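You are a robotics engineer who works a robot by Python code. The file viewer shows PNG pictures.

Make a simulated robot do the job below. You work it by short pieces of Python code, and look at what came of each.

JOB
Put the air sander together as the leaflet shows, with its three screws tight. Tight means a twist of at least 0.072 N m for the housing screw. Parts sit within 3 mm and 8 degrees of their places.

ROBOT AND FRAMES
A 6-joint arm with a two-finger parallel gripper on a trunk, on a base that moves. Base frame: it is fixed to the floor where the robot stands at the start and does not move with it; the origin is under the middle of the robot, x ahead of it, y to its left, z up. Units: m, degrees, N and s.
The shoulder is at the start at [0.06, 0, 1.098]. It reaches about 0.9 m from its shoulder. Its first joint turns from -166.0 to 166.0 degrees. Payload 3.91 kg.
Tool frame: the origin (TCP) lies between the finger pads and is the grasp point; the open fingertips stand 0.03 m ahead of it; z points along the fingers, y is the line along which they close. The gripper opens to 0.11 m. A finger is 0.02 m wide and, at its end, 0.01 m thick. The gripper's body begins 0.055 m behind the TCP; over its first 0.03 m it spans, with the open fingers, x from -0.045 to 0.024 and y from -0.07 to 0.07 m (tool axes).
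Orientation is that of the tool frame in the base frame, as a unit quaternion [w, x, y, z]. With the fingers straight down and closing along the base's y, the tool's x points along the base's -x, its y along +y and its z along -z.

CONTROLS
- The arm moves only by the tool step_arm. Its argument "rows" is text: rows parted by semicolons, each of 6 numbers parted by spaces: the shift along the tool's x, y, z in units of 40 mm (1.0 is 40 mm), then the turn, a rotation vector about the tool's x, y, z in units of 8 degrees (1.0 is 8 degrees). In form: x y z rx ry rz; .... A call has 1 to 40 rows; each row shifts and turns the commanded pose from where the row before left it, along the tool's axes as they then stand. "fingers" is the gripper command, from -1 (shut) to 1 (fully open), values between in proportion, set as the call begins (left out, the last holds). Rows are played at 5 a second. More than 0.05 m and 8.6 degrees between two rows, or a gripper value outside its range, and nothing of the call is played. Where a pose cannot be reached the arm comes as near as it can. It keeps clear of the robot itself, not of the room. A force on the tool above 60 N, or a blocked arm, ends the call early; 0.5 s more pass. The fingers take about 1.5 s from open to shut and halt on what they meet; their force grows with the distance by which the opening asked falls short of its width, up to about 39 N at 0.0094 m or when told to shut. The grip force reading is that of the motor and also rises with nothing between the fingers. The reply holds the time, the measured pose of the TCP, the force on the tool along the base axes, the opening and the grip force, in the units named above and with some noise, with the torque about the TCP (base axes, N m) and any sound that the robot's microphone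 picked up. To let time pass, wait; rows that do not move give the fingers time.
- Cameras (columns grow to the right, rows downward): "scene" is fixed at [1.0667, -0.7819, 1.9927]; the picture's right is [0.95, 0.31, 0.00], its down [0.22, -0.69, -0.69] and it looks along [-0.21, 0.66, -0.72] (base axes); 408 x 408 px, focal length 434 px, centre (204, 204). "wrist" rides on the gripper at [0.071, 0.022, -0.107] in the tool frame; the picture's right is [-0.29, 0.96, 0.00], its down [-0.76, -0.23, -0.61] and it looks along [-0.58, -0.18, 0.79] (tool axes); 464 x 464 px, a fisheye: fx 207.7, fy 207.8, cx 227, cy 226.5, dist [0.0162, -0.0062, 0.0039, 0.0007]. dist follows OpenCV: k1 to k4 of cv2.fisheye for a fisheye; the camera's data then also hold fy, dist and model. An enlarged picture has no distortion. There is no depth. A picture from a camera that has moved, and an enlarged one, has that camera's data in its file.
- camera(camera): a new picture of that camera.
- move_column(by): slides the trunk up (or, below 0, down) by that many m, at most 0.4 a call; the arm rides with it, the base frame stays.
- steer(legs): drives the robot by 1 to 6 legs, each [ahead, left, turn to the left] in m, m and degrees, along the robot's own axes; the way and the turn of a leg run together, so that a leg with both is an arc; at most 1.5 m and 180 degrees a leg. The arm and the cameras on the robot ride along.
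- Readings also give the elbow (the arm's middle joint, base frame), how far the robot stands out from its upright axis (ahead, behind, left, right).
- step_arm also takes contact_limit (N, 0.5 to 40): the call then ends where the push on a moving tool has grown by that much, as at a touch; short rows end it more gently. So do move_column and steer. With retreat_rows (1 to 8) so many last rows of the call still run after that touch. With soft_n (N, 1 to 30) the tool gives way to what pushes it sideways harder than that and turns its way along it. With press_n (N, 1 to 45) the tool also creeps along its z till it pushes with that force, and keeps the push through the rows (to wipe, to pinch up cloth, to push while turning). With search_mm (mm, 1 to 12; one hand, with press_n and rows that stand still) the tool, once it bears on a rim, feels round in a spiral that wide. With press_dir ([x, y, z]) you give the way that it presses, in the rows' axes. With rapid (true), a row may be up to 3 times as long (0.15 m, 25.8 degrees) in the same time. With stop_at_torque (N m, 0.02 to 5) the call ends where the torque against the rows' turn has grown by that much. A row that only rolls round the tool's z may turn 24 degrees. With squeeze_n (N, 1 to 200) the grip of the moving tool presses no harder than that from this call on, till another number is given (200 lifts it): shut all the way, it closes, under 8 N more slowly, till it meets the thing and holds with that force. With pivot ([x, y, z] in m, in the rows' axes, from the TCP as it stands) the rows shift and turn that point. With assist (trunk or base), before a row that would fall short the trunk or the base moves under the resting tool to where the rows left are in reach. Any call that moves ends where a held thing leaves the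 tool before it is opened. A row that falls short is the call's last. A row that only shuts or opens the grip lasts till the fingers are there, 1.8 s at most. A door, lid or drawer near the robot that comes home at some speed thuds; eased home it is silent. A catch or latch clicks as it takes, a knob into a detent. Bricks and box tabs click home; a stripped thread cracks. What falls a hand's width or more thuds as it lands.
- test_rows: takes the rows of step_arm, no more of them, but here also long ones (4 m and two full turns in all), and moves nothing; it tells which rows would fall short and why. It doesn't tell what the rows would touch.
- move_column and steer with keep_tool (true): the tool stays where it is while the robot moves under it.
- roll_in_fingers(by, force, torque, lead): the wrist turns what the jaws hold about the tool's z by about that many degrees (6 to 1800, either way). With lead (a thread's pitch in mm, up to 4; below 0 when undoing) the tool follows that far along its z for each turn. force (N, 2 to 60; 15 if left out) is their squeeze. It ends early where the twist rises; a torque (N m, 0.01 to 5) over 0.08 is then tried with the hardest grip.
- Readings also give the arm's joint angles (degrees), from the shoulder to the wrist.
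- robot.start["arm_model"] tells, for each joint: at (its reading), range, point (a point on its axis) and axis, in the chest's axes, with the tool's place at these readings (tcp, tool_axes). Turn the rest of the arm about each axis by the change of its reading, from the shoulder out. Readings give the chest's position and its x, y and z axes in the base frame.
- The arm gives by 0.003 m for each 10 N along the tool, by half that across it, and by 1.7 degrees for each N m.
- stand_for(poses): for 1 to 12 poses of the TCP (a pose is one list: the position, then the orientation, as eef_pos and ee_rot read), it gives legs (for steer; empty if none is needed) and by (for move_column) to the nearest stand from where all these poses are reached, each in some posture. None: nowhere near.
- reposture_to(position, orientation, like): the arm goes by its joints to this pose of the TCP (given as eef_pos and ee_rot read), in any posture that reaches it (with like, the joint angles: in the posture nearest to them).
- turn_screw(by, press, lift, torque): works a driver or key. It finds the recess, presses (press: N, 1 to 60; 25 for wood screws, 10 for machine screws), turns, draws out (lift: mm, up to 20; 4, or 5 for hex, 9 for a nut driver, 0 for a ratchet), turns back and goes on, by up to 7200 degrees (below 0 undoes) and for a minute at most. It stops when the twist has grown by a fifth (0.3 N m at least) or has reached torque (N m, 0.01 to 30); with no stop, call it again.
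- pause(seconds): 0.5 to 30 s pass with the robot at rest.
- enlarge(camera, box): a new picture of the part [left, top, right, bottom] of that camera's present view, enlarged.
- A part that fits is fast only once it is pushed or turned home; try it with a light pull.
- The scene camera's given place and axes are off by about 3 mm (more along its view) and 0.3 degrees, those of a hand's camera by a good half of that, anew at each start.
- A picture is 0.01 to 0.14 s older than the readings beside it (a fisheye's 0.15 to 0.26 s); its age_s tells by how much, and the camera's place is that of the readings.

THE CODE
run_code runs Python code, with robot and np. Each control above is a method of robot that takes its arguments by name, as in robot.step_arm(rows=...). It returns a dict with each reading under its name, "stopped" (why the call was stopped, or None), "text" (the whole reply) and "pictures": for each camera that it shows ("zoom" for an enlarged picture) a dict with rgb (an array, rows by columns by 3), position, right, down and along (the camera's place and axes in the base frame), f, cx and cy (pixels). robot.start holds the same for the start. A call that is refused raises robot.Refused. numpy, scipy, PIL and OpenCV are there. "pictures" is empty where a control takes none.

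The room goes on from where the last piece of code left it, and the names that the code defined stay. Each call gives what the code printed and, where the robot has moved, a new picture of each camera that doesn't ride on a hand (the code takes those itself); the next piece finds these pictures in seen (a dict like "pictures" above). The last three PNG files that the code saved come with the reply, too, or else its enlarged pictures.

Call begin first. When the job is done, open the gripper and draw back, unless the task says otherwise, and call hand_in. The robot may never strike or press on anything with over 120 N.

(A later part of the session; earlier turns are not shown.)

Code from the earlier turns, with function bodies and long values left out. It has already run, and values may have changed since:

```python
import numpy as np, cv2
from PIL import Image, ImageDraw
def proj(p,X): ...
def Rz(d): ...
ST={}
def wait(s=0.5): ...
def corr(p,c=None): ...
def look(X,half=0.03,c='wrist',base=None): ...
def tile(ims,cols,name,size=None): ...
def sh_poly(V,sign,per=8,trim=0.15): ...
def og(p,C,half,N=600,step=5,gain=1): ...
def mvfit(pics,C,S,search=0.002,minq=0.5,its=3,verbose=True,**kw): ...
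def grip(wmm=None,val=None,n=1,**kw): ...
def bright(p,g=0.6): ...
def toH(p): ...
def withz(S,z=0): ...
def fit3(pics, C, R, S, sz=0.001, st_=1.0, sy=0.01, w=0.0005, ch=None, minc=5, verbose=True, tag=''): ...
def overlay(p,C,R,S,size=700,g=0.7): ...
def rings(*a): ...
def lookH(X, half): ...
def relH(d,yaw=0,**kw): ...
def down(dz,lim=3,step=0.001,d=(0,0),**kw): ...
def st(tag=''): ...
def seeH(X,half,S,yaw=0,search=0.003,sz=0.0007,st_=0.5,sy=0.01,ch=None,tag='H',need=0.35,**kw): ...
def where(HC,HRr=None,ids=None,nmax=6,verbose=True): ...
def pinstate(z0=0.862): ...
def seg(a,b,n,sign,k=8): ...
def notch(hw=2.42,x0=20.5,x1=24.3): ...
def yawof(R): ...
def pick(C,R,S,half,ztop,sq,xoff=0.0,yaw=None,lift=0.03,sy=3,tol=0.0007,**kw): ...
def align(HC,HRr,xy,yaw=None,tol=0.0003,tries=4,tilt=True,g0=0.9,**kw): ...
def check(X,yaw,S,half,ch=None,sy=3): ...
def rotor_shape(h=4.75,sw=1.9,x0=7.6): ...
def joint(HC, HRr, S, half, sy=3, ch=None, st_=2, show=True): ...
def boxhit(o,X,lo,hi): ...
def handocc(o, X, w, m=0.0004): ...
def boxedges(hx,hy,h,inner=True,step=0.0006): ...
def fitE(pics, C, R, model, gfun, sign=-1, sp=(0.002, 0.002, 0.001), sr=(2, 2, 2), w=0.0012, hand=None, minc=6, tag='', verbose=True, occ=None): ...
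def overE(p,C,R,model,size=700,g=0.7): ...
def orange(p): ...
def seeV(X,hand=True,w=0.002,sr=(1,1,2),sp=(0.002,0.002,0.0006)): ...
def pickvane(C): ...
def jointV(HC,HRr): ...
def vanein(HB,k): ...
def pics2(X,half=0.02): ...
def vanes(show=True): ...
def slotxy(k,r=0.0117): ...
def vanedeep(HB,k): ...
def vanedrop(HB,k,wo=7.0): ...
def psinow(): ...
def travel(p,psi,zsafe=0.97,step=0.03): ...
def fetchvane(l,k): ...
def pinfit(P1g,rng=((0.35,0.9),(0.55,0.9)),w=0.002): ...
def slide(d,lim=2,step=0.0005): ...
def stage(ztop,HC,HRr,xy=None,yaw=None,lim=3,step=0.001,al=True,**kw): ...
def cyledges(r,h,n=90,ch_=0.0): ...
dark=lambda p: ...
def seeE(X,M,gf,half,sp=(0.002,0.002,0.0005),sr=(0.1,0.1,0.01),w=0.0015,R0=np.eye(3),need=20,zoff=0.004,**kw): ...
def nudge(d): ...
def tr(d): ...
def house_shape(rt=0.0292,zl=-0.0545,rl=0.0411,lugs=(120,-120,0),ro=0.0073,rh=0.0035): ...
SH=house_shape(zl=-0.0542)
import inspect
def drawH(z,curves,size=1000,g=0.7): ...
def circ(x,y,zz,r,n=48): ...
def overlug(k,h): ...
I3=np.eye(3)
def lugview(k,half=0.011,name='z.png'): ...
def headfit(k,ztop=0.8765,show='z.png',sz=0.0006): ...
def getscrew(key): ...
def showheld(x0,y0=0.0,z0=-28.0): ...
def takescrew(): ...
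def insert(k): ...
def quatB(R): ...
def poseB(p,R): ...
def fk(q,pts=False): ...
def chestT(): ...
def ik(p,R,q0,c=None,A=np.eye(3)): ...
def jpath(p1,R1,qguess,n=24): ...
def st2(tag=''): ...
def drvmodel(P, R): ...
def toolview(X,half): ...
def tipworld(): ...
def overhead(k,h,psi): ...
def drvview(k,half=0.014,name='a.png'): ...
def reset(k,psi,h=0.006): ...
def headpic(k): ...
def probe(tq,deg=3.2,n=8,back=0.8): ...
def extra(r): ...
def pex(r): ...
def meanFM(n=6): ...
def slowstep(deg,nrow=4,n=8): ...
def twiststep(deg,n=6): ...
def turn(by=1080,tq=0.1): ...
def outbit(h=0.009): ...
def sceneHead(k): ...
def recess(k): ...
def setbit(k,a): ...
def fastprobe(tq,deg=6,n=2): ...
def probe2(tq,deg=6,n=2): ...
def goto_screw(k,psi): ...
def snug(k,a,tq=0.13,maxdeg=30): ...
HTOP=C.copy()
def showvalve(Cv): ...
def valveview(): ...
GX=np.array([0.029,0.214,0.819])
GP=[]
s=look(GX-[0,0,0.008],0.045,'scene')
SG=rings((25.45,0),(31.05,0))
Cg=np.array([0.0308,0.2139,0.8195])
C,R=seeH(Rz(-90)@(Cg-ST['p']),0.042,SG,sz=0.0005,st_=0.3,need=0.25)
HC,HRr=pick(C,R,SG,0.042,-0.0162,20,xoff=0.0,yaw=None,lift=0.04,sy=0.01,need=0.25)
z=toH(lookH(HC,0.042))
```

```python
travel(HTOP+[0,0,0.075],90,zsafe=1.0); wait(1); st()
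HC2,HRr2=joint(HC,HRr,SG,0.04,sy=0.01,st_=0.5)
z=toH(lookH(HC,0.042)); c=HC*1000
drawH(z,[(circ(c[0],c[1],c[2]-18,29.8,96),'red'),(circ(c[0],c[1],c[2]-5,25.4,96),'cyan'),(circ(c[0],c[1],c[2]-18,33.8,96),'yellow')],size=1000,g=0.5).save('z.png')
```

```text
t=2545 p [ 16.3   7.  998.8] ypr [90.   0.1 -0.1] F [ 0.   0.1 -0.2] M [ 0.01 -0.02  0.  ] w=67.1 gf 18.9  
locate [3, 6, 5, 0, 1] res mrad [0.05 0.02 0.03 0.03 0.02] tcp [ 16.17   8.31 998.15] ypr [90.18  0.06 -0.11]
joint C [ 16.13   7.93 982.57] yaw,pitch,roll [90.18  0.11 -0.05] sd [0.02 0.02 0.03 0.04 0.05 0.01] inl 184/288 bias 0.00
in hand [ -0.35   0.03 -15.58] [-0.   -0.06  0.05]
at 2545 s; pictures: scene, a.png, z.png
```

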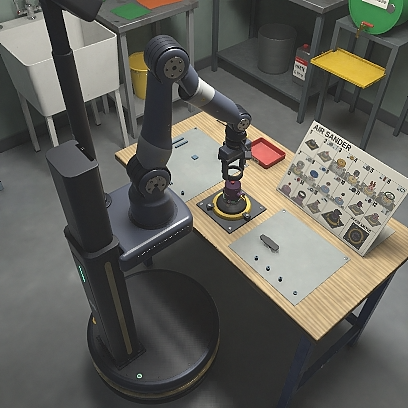

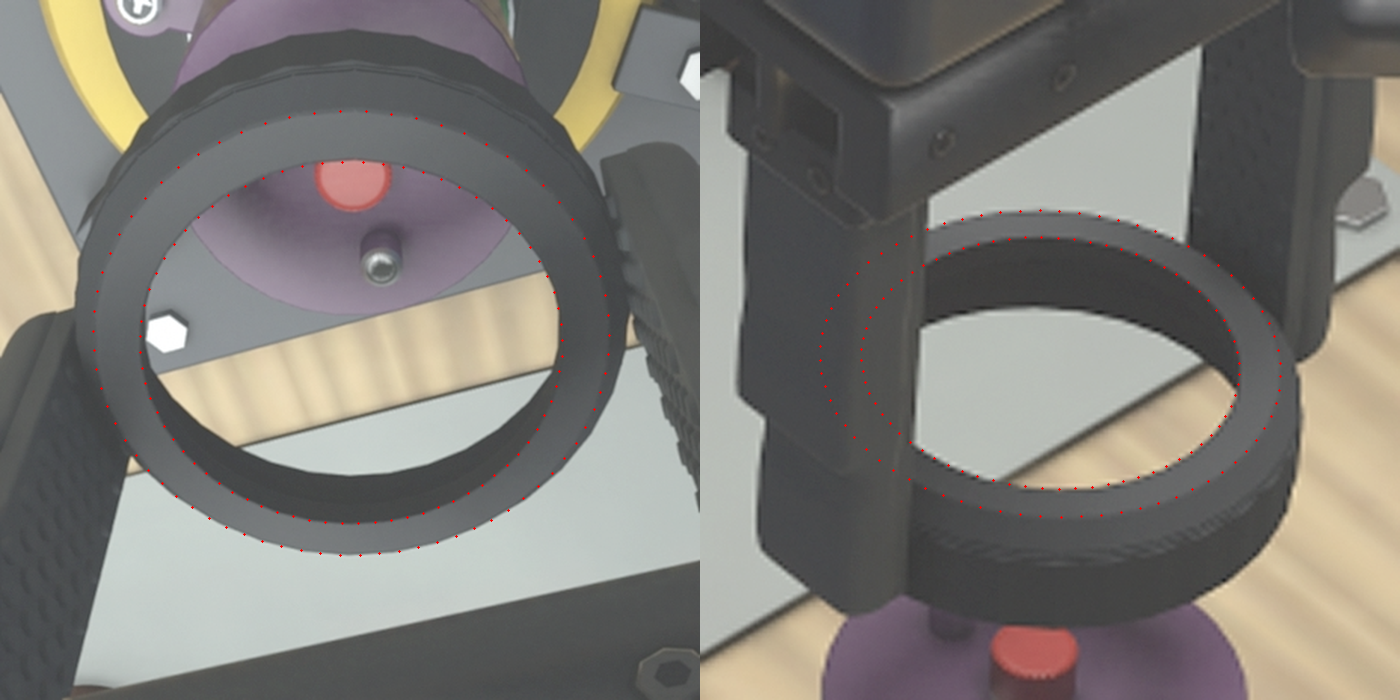

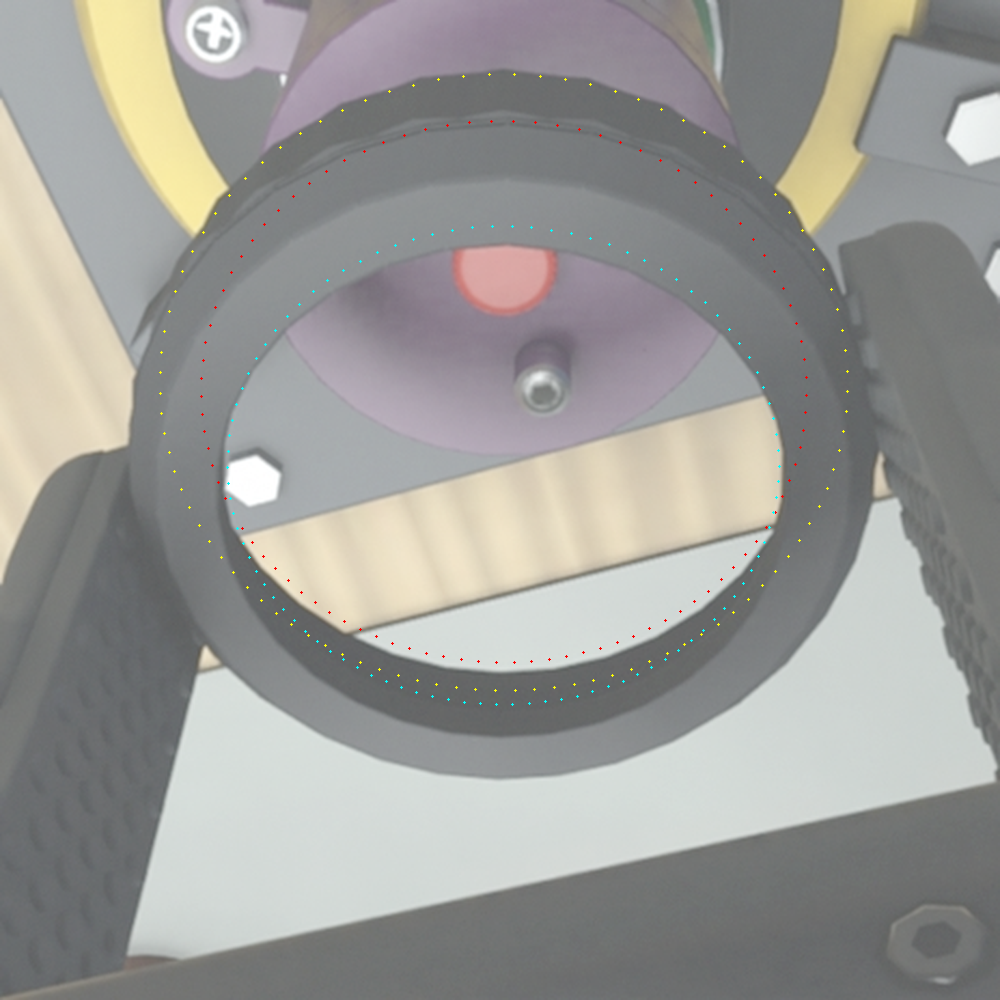

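```python
HC=(HC+HC2*2)/3; HRr=HRr2
ok=stage(0.946,HC,HRr,xy=HTOP[:2],lim=3,step=0.003,tol=0.0005)
ok=stage(0.937,HC,HRr,xy=HTOP[:2],lim=3,step=0.0006,tol=0.0003,g0=0.6)
X,Rw=where(HC,HRr,verbose=False); z,s=pics2(X-[0,0,0.008],0.04)
```

```text
part [ 16.15   8.01 982.41] ypr [90.18  0.11 -0.05] err [-0.5 -2.3]
  part [ 16.06   5.21 982.14] ypr [90.17  0.12 -0.01] err [-0.41  0.5 ]
  part [ 15.18   5.72 982.94] ypr [90.17  0.06 -0.06] err [ 0.47 -0.01]
 t=2552 p [ 15.3   4.3 963.4] ypr [90.   0.1 -0.1] F [-0.4 -0.1 -0.4] M [-0.01  0.    0.03] w=67.1 gf 18.7  
  now [ 15.05   5.61 946.59] [90.17  0.09 -0.06]
  part [ 15.05   5.61 946.59] ypr [90.17  0.09 -0.06] err [0.6  0.09]
  part [ 15.95   4.58 945.9 ] ypr [90.18  0.13  0.  ] err [-0.3   1.13]
  part [ 15.86   5.88 946.56] ypr [90.16  0.13  0.01] err [-0.21 -0.17]
 t=2558 p [ 15.8   5.9 952.7] ypr [90.   0.1 -0.1] F [ 0.   0.1 -0.5] M [-0.02 -0.02  0.01] w=67.1 gf 18.5  
  now [ 15.84   5.56 936.99] [90.17  0.1   0.04]
at 2559 s; pictures: scene, a.png
```

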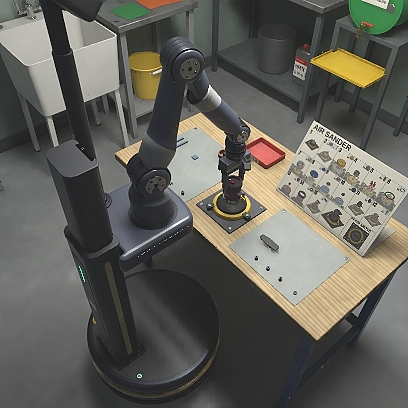

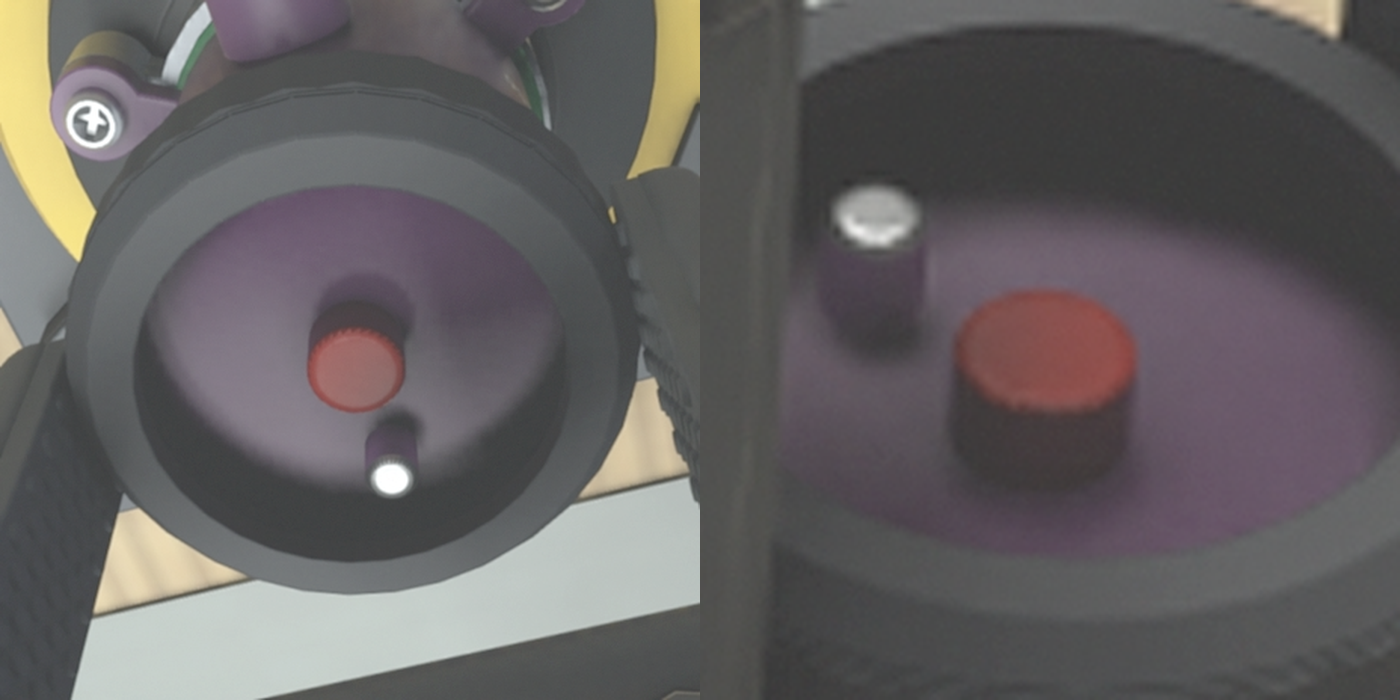

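```python
ok=stage(0.9245,HC,HRr,lim=4,step=0.0006,al=False); pex(ST['r'])
X,Rw=where(HC,HRr,verbose=False); z,s=pics2(X-[0,0,0.004],0.04)
```

```text
stopped in row 19: t=2563 p [ 14.5   4.7 942.5] ypr [89.9 -0.  -0.1] F [0.7 1.9 0.9] M [ 0.   -0.02  0.  ] w=67.1 gf 18.6  
  now [ 15.75   6.   927.38] [89.97  0.01 -0.02]
at 2563 s; pictures: scene, a.png
```

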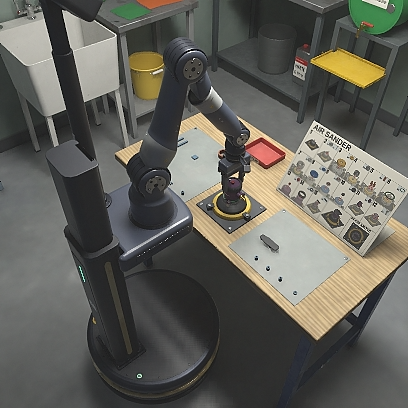

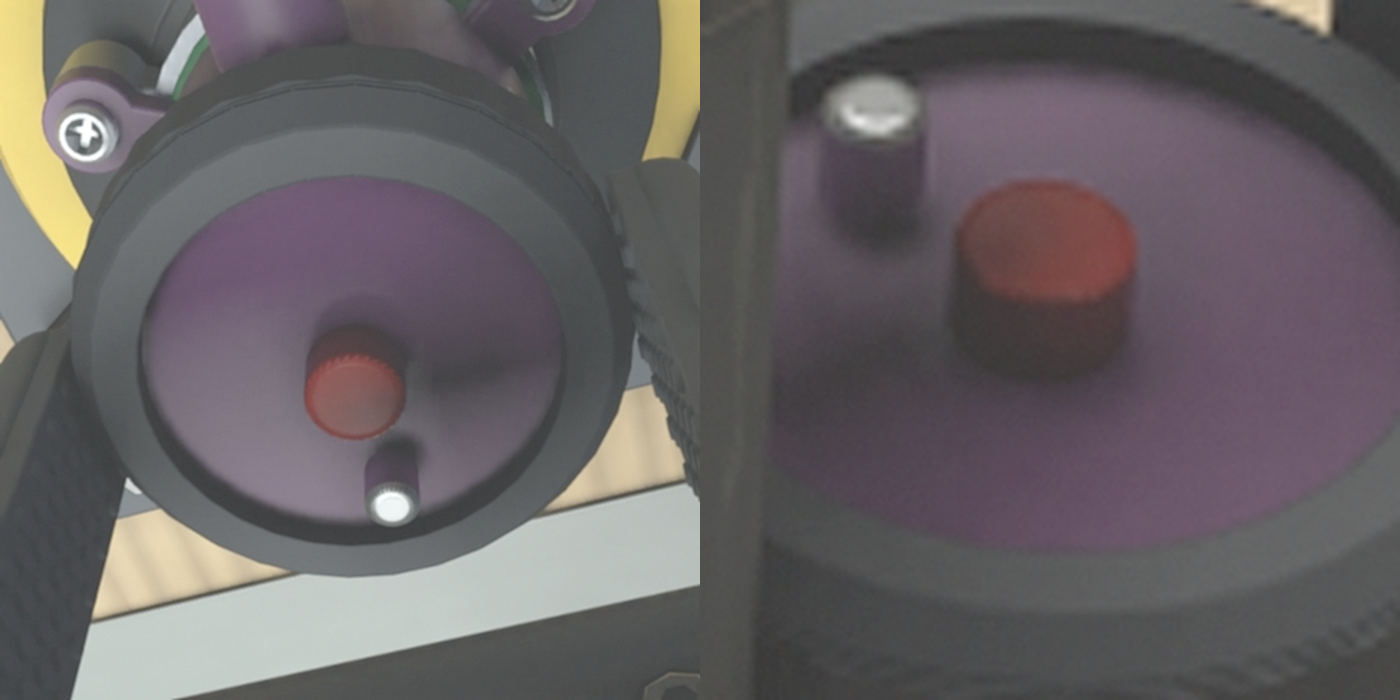

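```python
r=down(0.0035,lim=8,step=0.0004); pex(r); wait(); st()
X,Rw=where(HC,HRr,verbose=False); print(X*1000)
r=grip(86); pex(r); wait(1.5); st()
r=down(-0.045,lim=4,step=0.004); pex(r); wait(1); st()
C,R=check(np.r_[HTOP[:2],X[2]],0,SG,0.04,sy=0.01); RING=C.copy()
```

```text
>> stopped in row 9: the force on the tool changed by as much as was asked; the commanded pose now lies on the row's line, as far along as the tool got
 t=2566 p [ 14.5   4.7 942.5] ypr [89.9 -0.1  0. ] F [0.7 2.2 0.9] M [ 0.03 -0.01  0.01] w=67.1 gf 18.7  
[ 15.882    5.9139 927.5063]
 t=2568 p [ 16.5   5.4 942.9] ypr [89.9 -0.1  0. ] F [0.1 0.3 0.1] M [ 0.03 -0.04  0.02] w=86.1 gf 0.0  
 t=2572 p [ 16.    3.9 989.4] ypr [89.9 -0.1  0. ] F [ 0.1  0.1 -0. ] M [0.02 0.01 0.03] w=86.1 gf 0.1  
locate [3, 6, 5, 4, 0, 1] res mrad [0.05 0.04 0.07 0.05 0.08 0.06] tcp [ 15.78   5.26 988.45] ypr [89.96 -0.    0.1 ]
seated C [ 15.74   5.83 927.79] yaw,pitch,roll [ 0.    0.13 -0.28] sd [0.02 0.02 0.03 0.05 0.05 0.01] inl 187/288 bias 0.00
at 2572 s; pictures: scene, a.png
```

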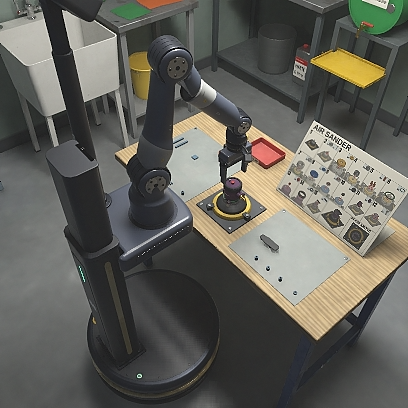

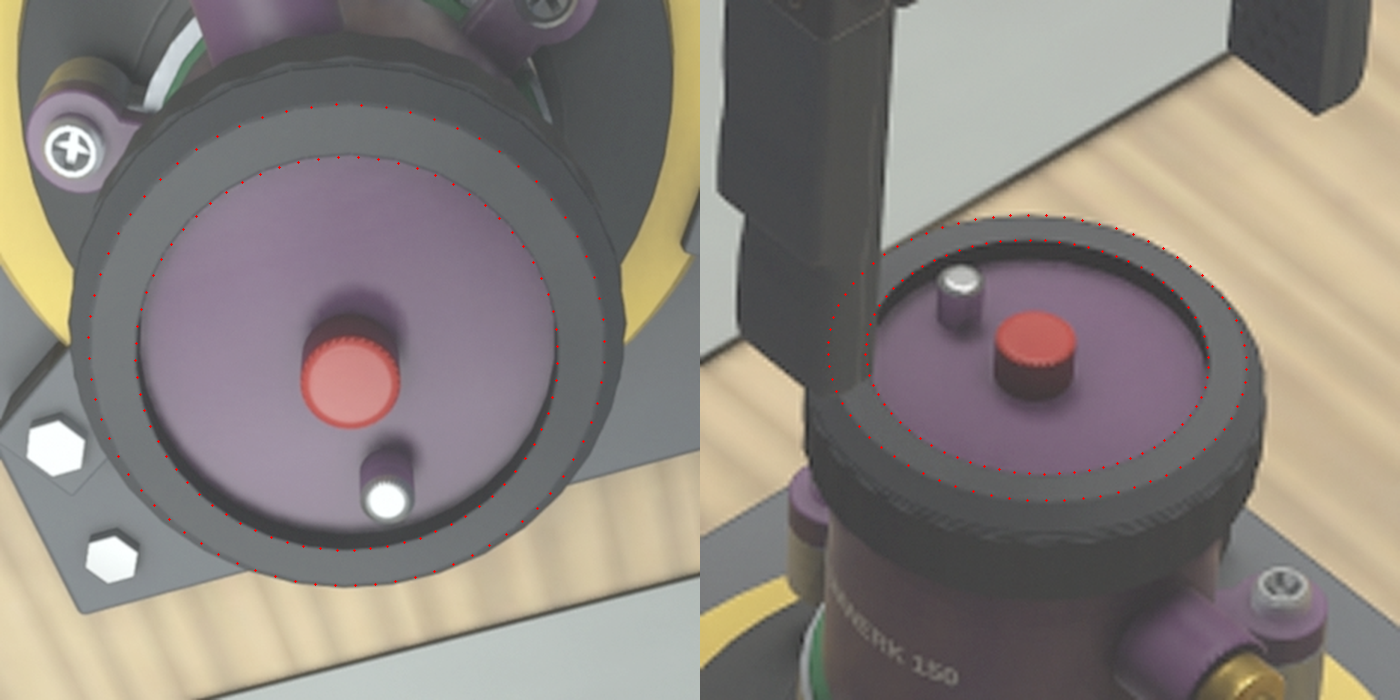

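```python
LX=np.array([-0.004,-0.214,0.815]); LP=[]
grip(100); wait(1)
for psi,off in ((0,-0.03),(-90,0.0),(-170,-0.03),(90,0.0)):
    u=np.array([np.cos(np.radians(psi)),np.sin(np.radians(psi)),0])
    if psi==90: travel(LX+[0,0,0.07],-40,zsafe=0.885)
    travel(LX+[0,0,0.06]+u*off,psi,zsafe=0.99 if psi==0 else 0.874); wait(1); st()
    LP.append(corr(look(LX-[0,0,0.006],0.045)))
tile([bright(p,0.55)['rgb'] for p in LP],2,'a.png',800)
tile([og(bright(p,0.55),LX,0.045,900,5) for p in LP],2,'b.png',900)
s=look(LX-[0,0,0.008],0.045,'scene'); Image.fromarray(bright(s,0.55)['rgb']).resize((900,900),Image.LANCZOS).save('s.png')
```

```text
t=2581 p [ -34.6 -215.   874.7] ypr [ 0.1  0.2 -0.3] F [ 0.1  0.  -0.1] M [0.01 0.03 0.01] w=100.3 gf 0.1  
 t=2586 p [  -4.1 -212.9  876.3] ypr [-90.   0.  -0.] F [ 0.1  0.  -0.3] M [-0.01 -0.03  0.03] w=100.3 gf 0.1  
 t=2591 p [  26.9 -211.2  873.3] ypr [-170.1    0.    -0. ] F [ 0.3  0.2 -0.2] M [0.   0.   0.03] w=100.3 gf 0.0  
 t=2603 p [  -3.9 -213.   876.9] ypr [90.2 -0.1  0.1] F [ 0.  0. -0.] M [ 0.02 -0.01  0.02] w=100.3 gf 0.1
at 2603 s; pictures: scene, a.png, b.png, s.png
```

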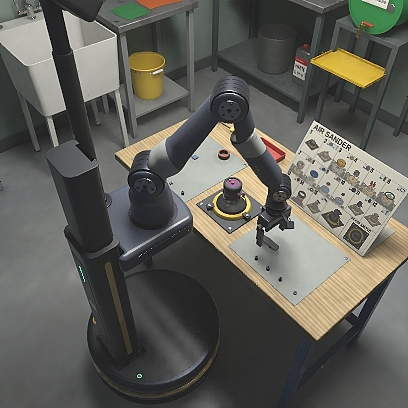

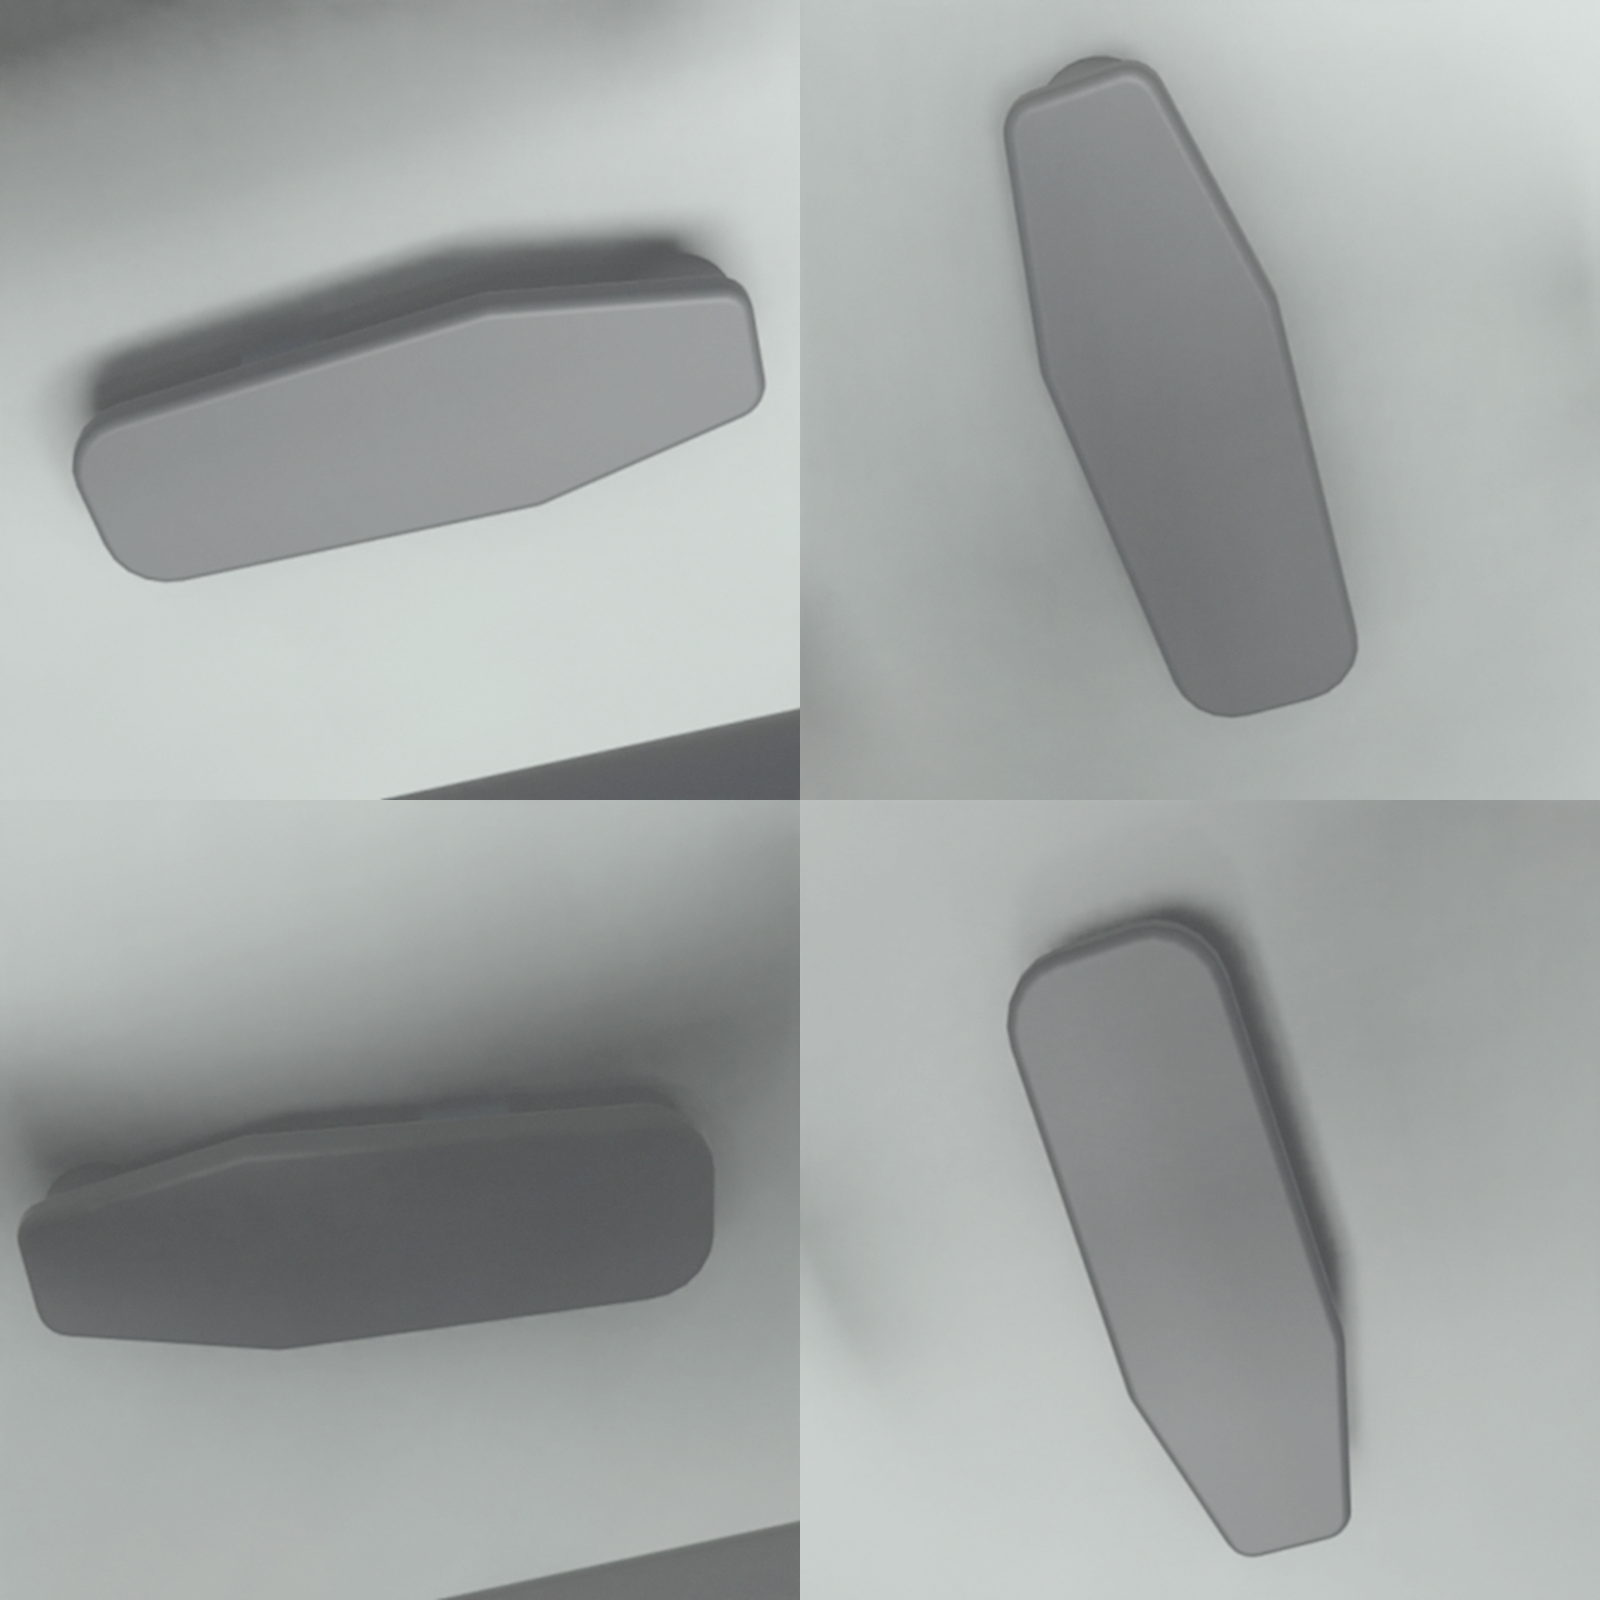

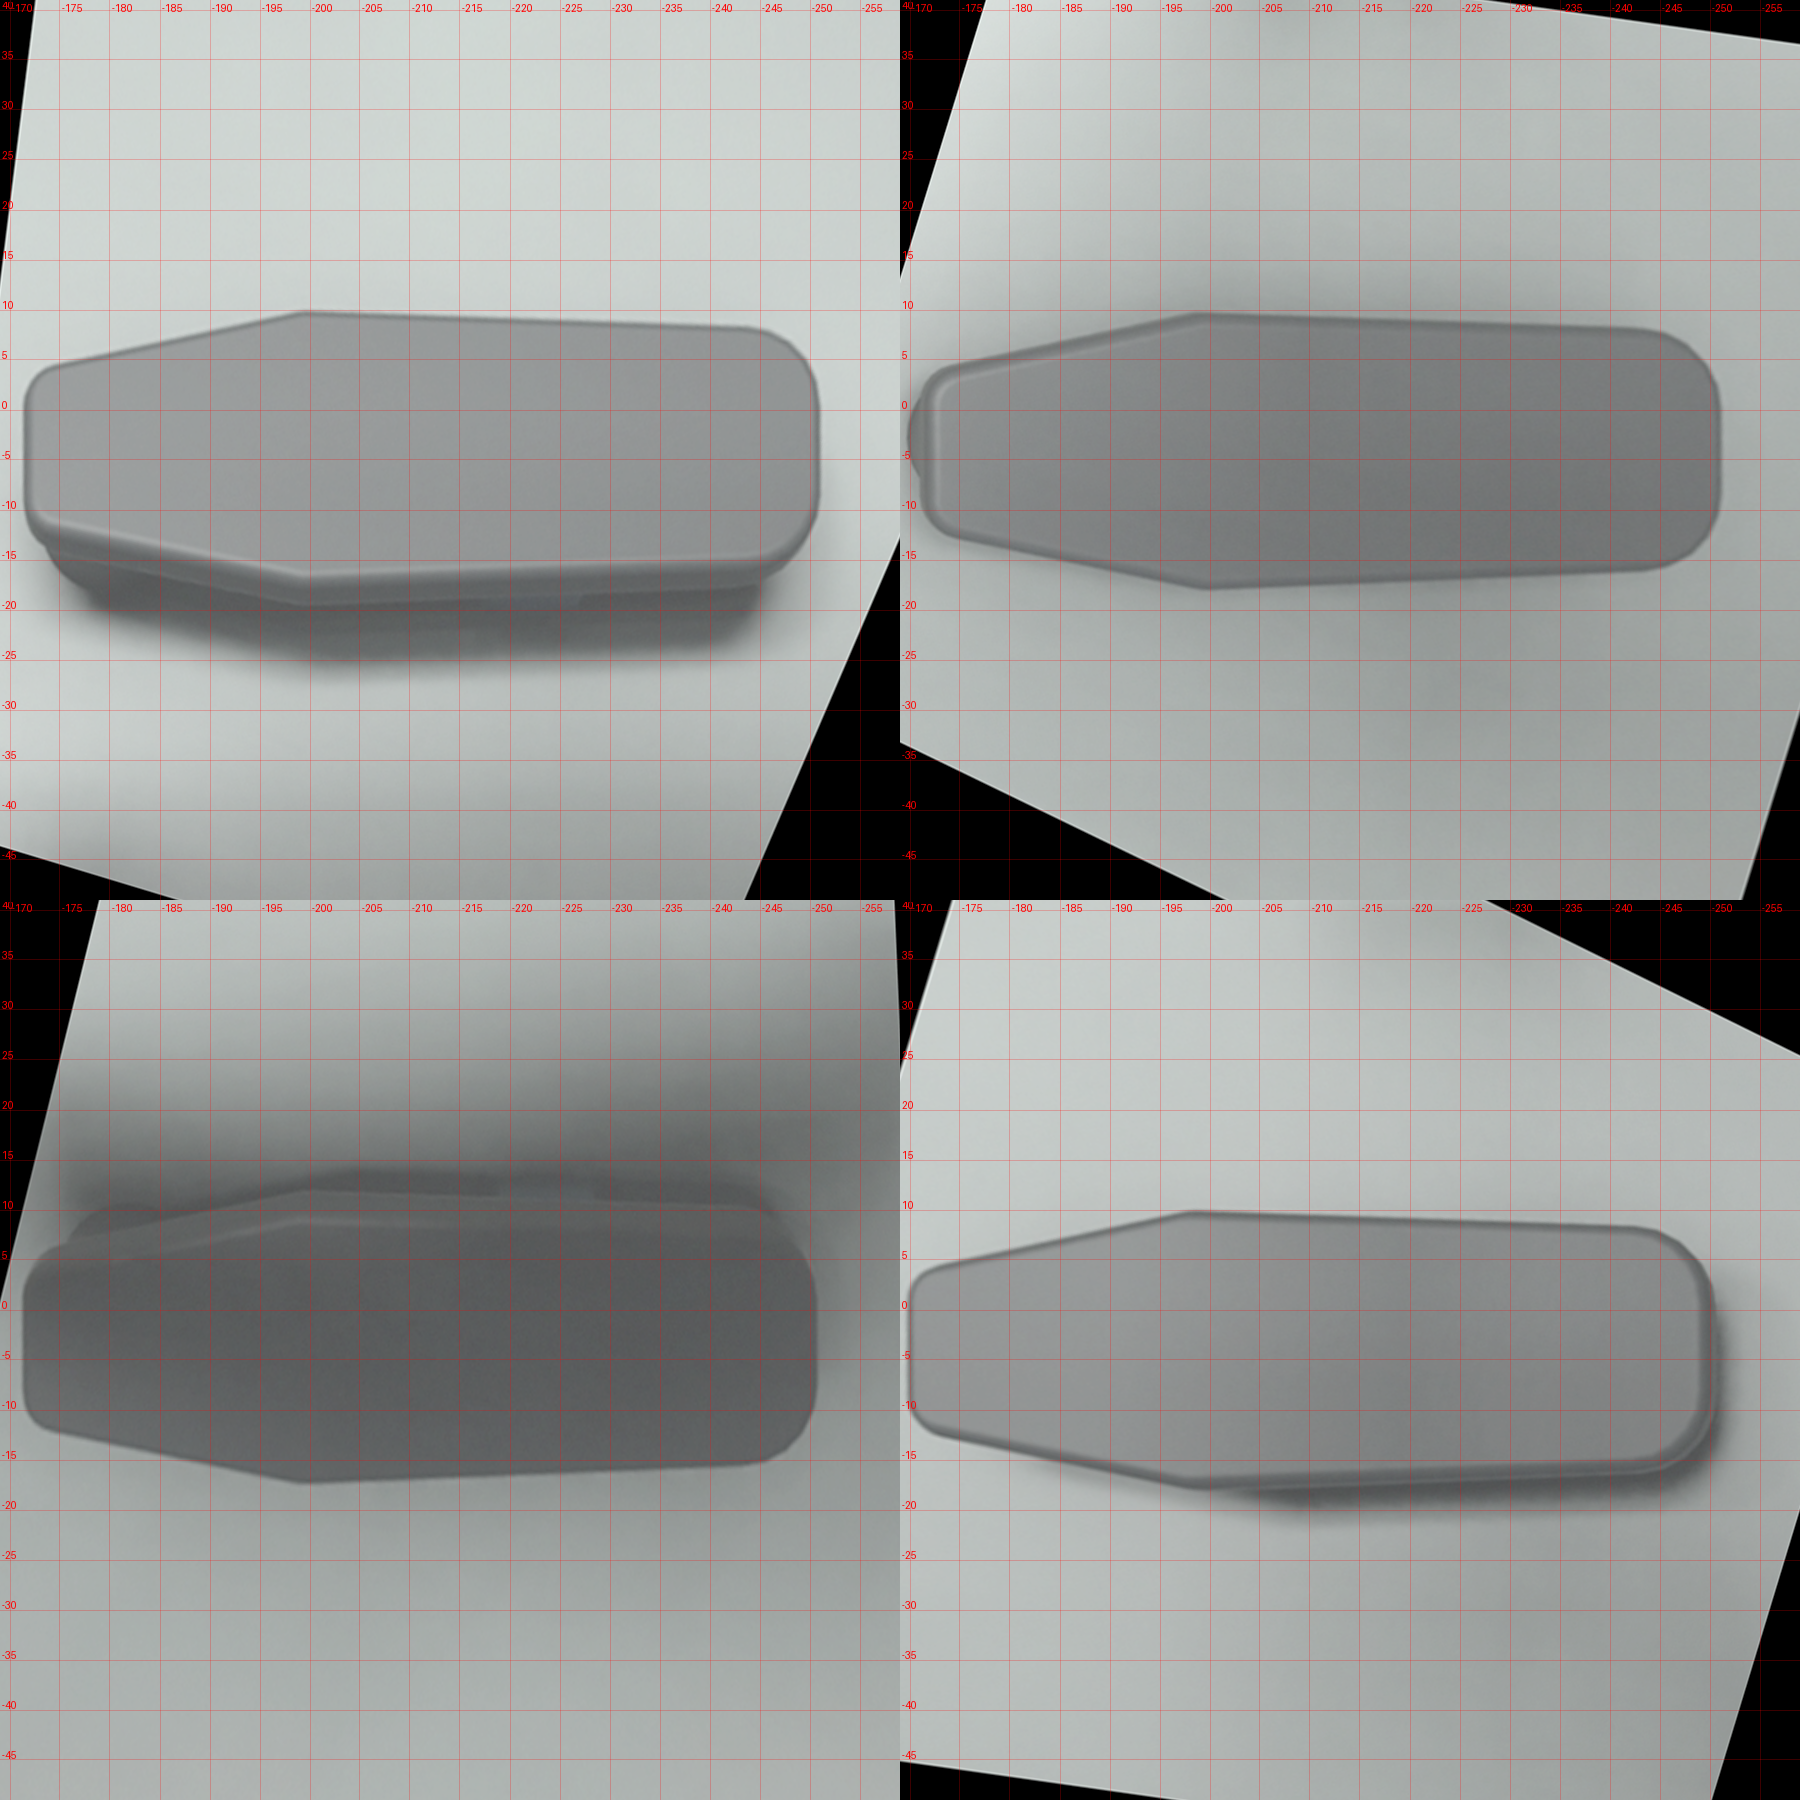

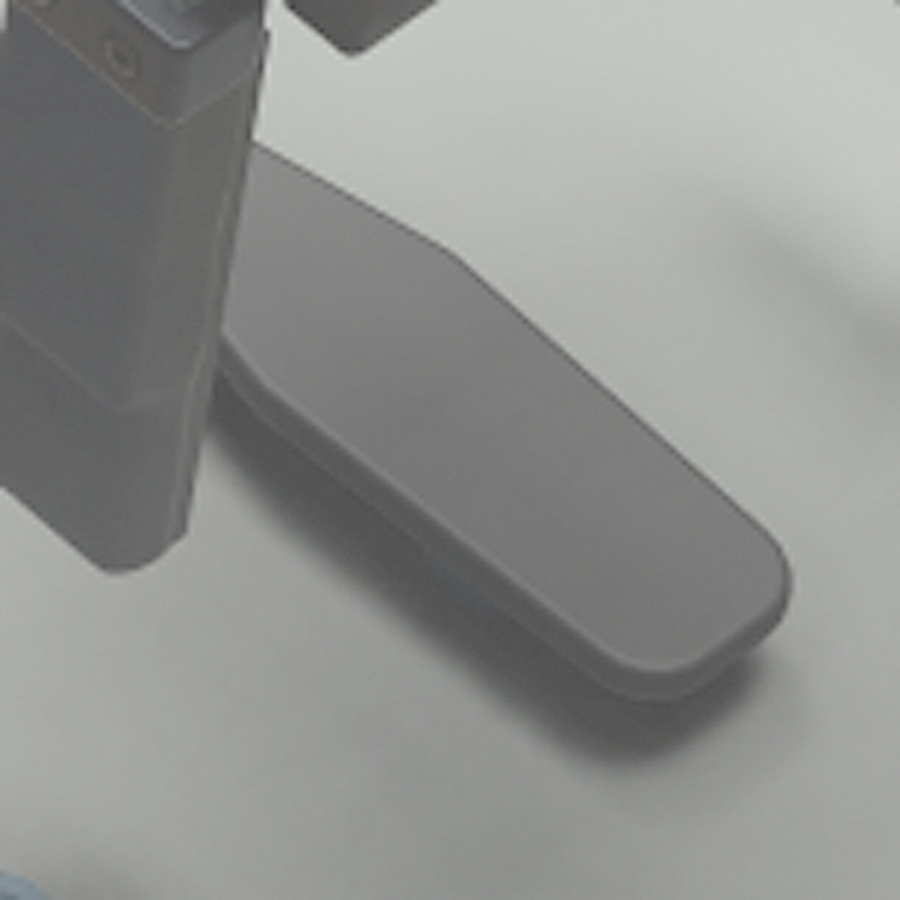

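```python
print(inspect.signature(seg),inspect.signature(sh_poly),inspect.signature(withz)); print(SG[:3], SH[:2])
def segS(p,q,n):
    p=np.array(p,float); q=np.array(q,float); t=(q-p)/np.linalg.norm(q-p); nn=np.array([t[1],-t[0]])
    P=p+(q-p)*np.linspace(0,1,n)[:,None]
    if (nn@((p+q)/2-[30,0]))<0: nn=-nn
    return np.c_[P/1000,np.tile(nn,(n,1)),np.zeros(n)]
print(rings((10,0))[:2], rings((10,1))[:2], rings((10,-1))[:2])
```

```text
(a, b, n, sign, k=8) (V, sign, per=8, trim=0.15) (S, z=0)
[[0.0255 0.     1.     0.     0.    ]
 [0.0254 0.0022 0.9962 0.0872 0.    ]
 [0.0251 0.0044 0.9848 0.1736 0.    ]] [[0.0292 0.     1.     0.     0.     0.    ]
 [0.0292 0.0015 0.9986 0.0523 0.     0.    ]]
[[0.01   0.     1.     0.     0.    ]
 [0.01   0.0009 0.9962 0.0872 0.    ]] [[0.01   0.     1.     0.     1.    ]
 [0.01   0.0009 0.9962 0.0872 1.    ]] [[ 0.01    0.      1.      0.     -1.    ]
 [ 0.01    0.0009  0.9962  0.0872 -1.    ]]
at 2603 s; pictures: none, as the robot has not moved
```

```python
def lever_shape(cam):
    # cam: camera position in the part's frame (mm); near sides show their lower edge, far sides their top edge
    out=[]
    E=[((-7.5,-4),(-7.5,4),10),((72.1,-4),(72.1,4),10)]
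    for sg in (1,-1): E+=[((-2.5,sg*8.85),(19,sg*13.45),20),((22,sg*13.68),(63,sg*12.15),34)]
    for p,q,n in E:
        S=segS(p,q,n); d=np.array(cam[:2])-S[:,:2]*1000; near=(d*S[:,2:4]).sum(1)>0
        out.append(np.c_[S,np.where(near,-0.0044,-0.0006)])
    return np.vstack(out)
LS0=np.array([-0.0039,-0.1788,0.815]); ims=[]
for i in (1,0,2,3):
    p=LP[i]; camp=Rz(90)@(p['position']-LS0)*1000; S=lever_shape(camp)
    C,R=fit3([p],LS0,Rz(-90),S,sz=0.0002,st_=0.1,sy=2,tag='view%d'%i,w=0.0007,minc=3)
    if i<3:
        big=drawH(p,[(C+np.c_[S[:,:2],S[:,5]]@R.T,'red'),(circ(C[0]*1000,C[1]*1000,801.5,6.5,60),'cyan')],size=2320,g=0.5)
        u,v=proj(p,C-[0,0,0.006]); u*=5; v*=5; ims.append(big.crop((int(u-330),int(v-330),int(u+330),int(v+330))))
tile(ims,3,'a.png',660)
```

```text
view1 C [  -4.34 -178.71  815.93] yaw,pitch,roll [-89.65  -0.02  -0.18] sd [0.02 0.05 0.11 0.08 0.1  0.03] inl 119/128 bias -0.00
view0 C [  -3.92 -178.85  815.66] yaw,pitch,roll [-89.92  -0.02  -0.12] sd [0.06 0.03 0.1  0.09 0.08 0.07] inl 128/128 bias 0.00
view2 C [  -3.98 -178.67  815.32] yaw,pitch,roll [-89.81  -0.03  -0.01] sd [0.06 0.03 0.08 0.1  0.08 0.07] inl 122/128 bias -0.00
view3 C [  -3.87 -178.68  816.42] yaw,pitch,roll [-90.16  -0.02  -0.08] sd [0.05 0.06 0.15 0.1  0.1  0.06] inl 71/128 bias -0.00
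at 2603 s; pictures: a.png
```

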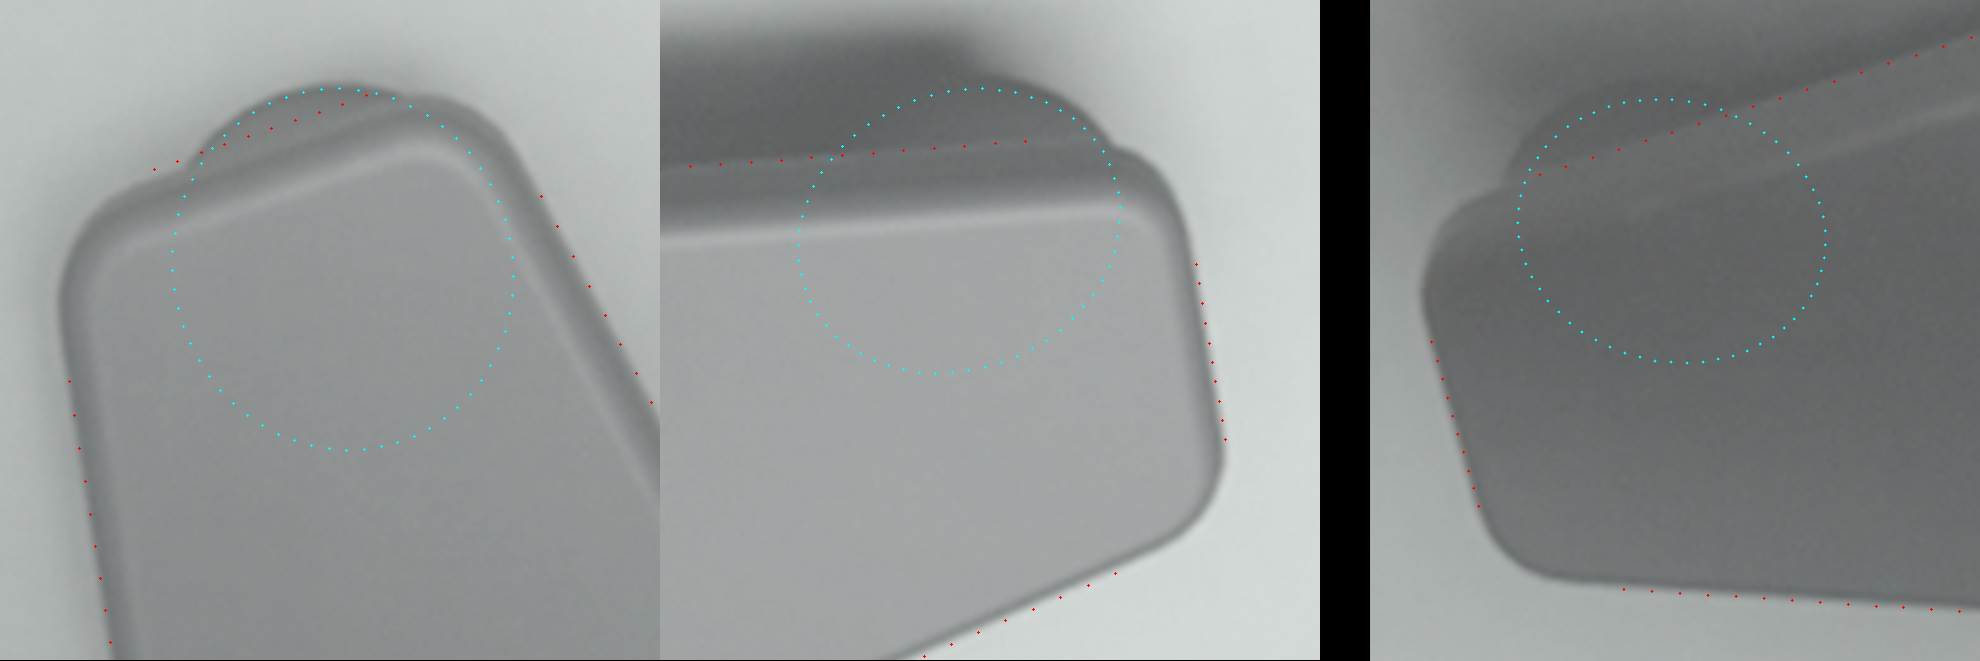

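```python
grip(42); wait(1)
travel(LX+[0,0.01,0.07],0,zsafe=0.885); travel([-0.004,-0.2035,0.865],-90,zsafe=0.885); wait(1); st()
SLH=lever_shape(np.array([-73.5+24.7,23,131]))
def seeL(X,**kw): return seeH(np.array(X),0.046,SLH,yaw=0,sz=0.0003,st_=0.3,sy=2,need=0.25,**kw)
def seeL(X,sz=0.0003,st_=0.3,show=None):
    z=toH(lookH(np.array(X)+[0.03,0,0],0.046))
    C,R=fit3([z],np.array(X),I3,SLH,sz=sz,st_=st_,sy=2,w=0.0018,minc=4,verbose=False)
    C,R=fit3([z],C*[1,1,0]+[0,0,X[2]],R,SLH,sz=sz,st_=st_,sy=2,w=0.0006,minc=4,tag='lever')
    if show: drawH(z,[(C+np.c_[SLH[:,:2],SLH[:,5]]@R.T,'red'),(circ(C[0]*1000+0.25,C[1]*1000,C[2]*1000-14,7,60),'cyan')],size=1100,g=0.5).save(show)
    return C,R
C,R=seeL(Rz(90)@(np.array([-0.004,-0.1787,0.8154])-ST['p']),show='z.png')
```

```text
t=2617 p [  -3.5 -202.3  864.2] ypr [-90.1  -0.    0.3] F [ 0.3 -0.2 -0.1] M [0.   0.01 0.02] w=41.9 gf 0.1  
lever C [-23.61   0.18 -48.82] yaw,pitch,roll [ 0.25 -0.48  0.12] sd [0.06 0.03 0.17 0.28 0.14 0.04] inl 119/128 bias -0.00
at 2617 s; pictures: scene, z.png
```

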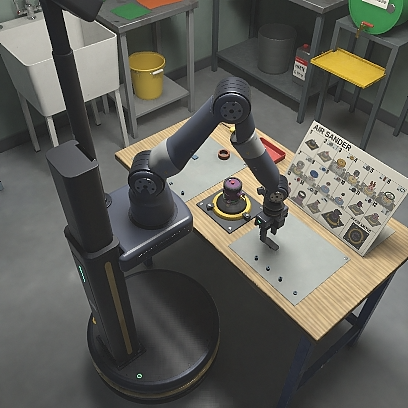

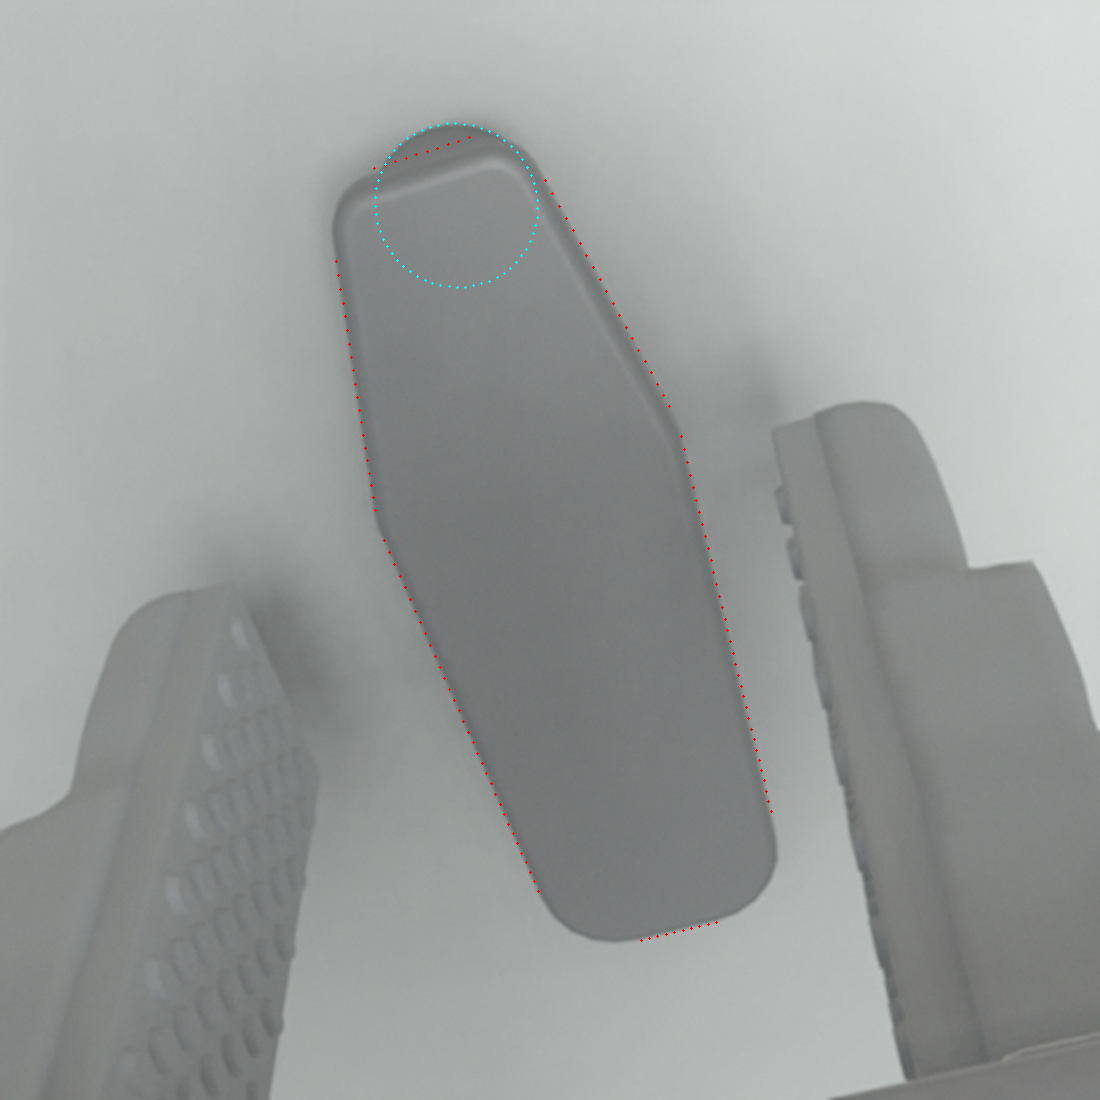

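```python
relH([C[0]+0.0245,C[1]-0.0001,C[2]+0.0238],0,n=5,contact_limit=4); wait(1); st(str(ST['r']['stopped']))
C,R=seeL([-0.0245,0,-0.0238])
if abs(C[1]+yawof(R)*0.00043)>0.0006: 
    nudge(Rz(-90)@np.array([0,(C[1]+yawof(R)*0.00043)*0.7,0])); C,R=seeL([C[0],0,-0.0238])
grip(val=-1,squeeze_n=24); wait(1.5); st()
C1,R1=seeL([C[0],0,C[2]])
r=down(-0.04,lim=5,step=0.003); pex(r); wait(1); st()
HC,HRr=seeL([C1[0],0,C1[2]],st_=1,show='z.png')
```

```text
None t=2620 p [  -3.  -204.1  839.8] ypr [-90.   -0.2   0.3] F [ 0.1 -0.1 -0.2] M [0.04 0.01 0.04] w=41.9 gf 0.0  
lever C [-24.68  -0.33 -24.23] yaw,pitch,roll [ 0.37 -0.91  0.22] sd [0.07 0.04 0.16 0.27 0.14 0.04] inl 115/128 bias -0.00
 t=2622 p [  -2.1 -202.9  839.5] ypr [-90.   -0.    0.4] F [-0.   0.3  0. ] M [-0.01  0.01 -0.01] w=26.7 gf 21.7  
lever C [-25.1    0.19 -24.12] yaw,pitch,roll [-0.23 -1.15  0.03] sd [0.07 0.04 0.21 0.28 0.15 0.04] inl 68/128 bias 0.00
 t=2627 p [  -2.1 -204.   880.4] ypr [-90.   -0.    0.4] F [-0.1  0.  -0.3] M [0.02 0.01 0.05] w=26.7 gf 21.5  
lever C [-25.05   0.22 -24.07] yaw,pitch,roll [-0.23 -1.16 -0.19] sd [0.07 0.05 0.23 0.58 0.18 0.05] inl 75/128 bias -0.00
at 2627 s; pictures: scene, z.png
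```

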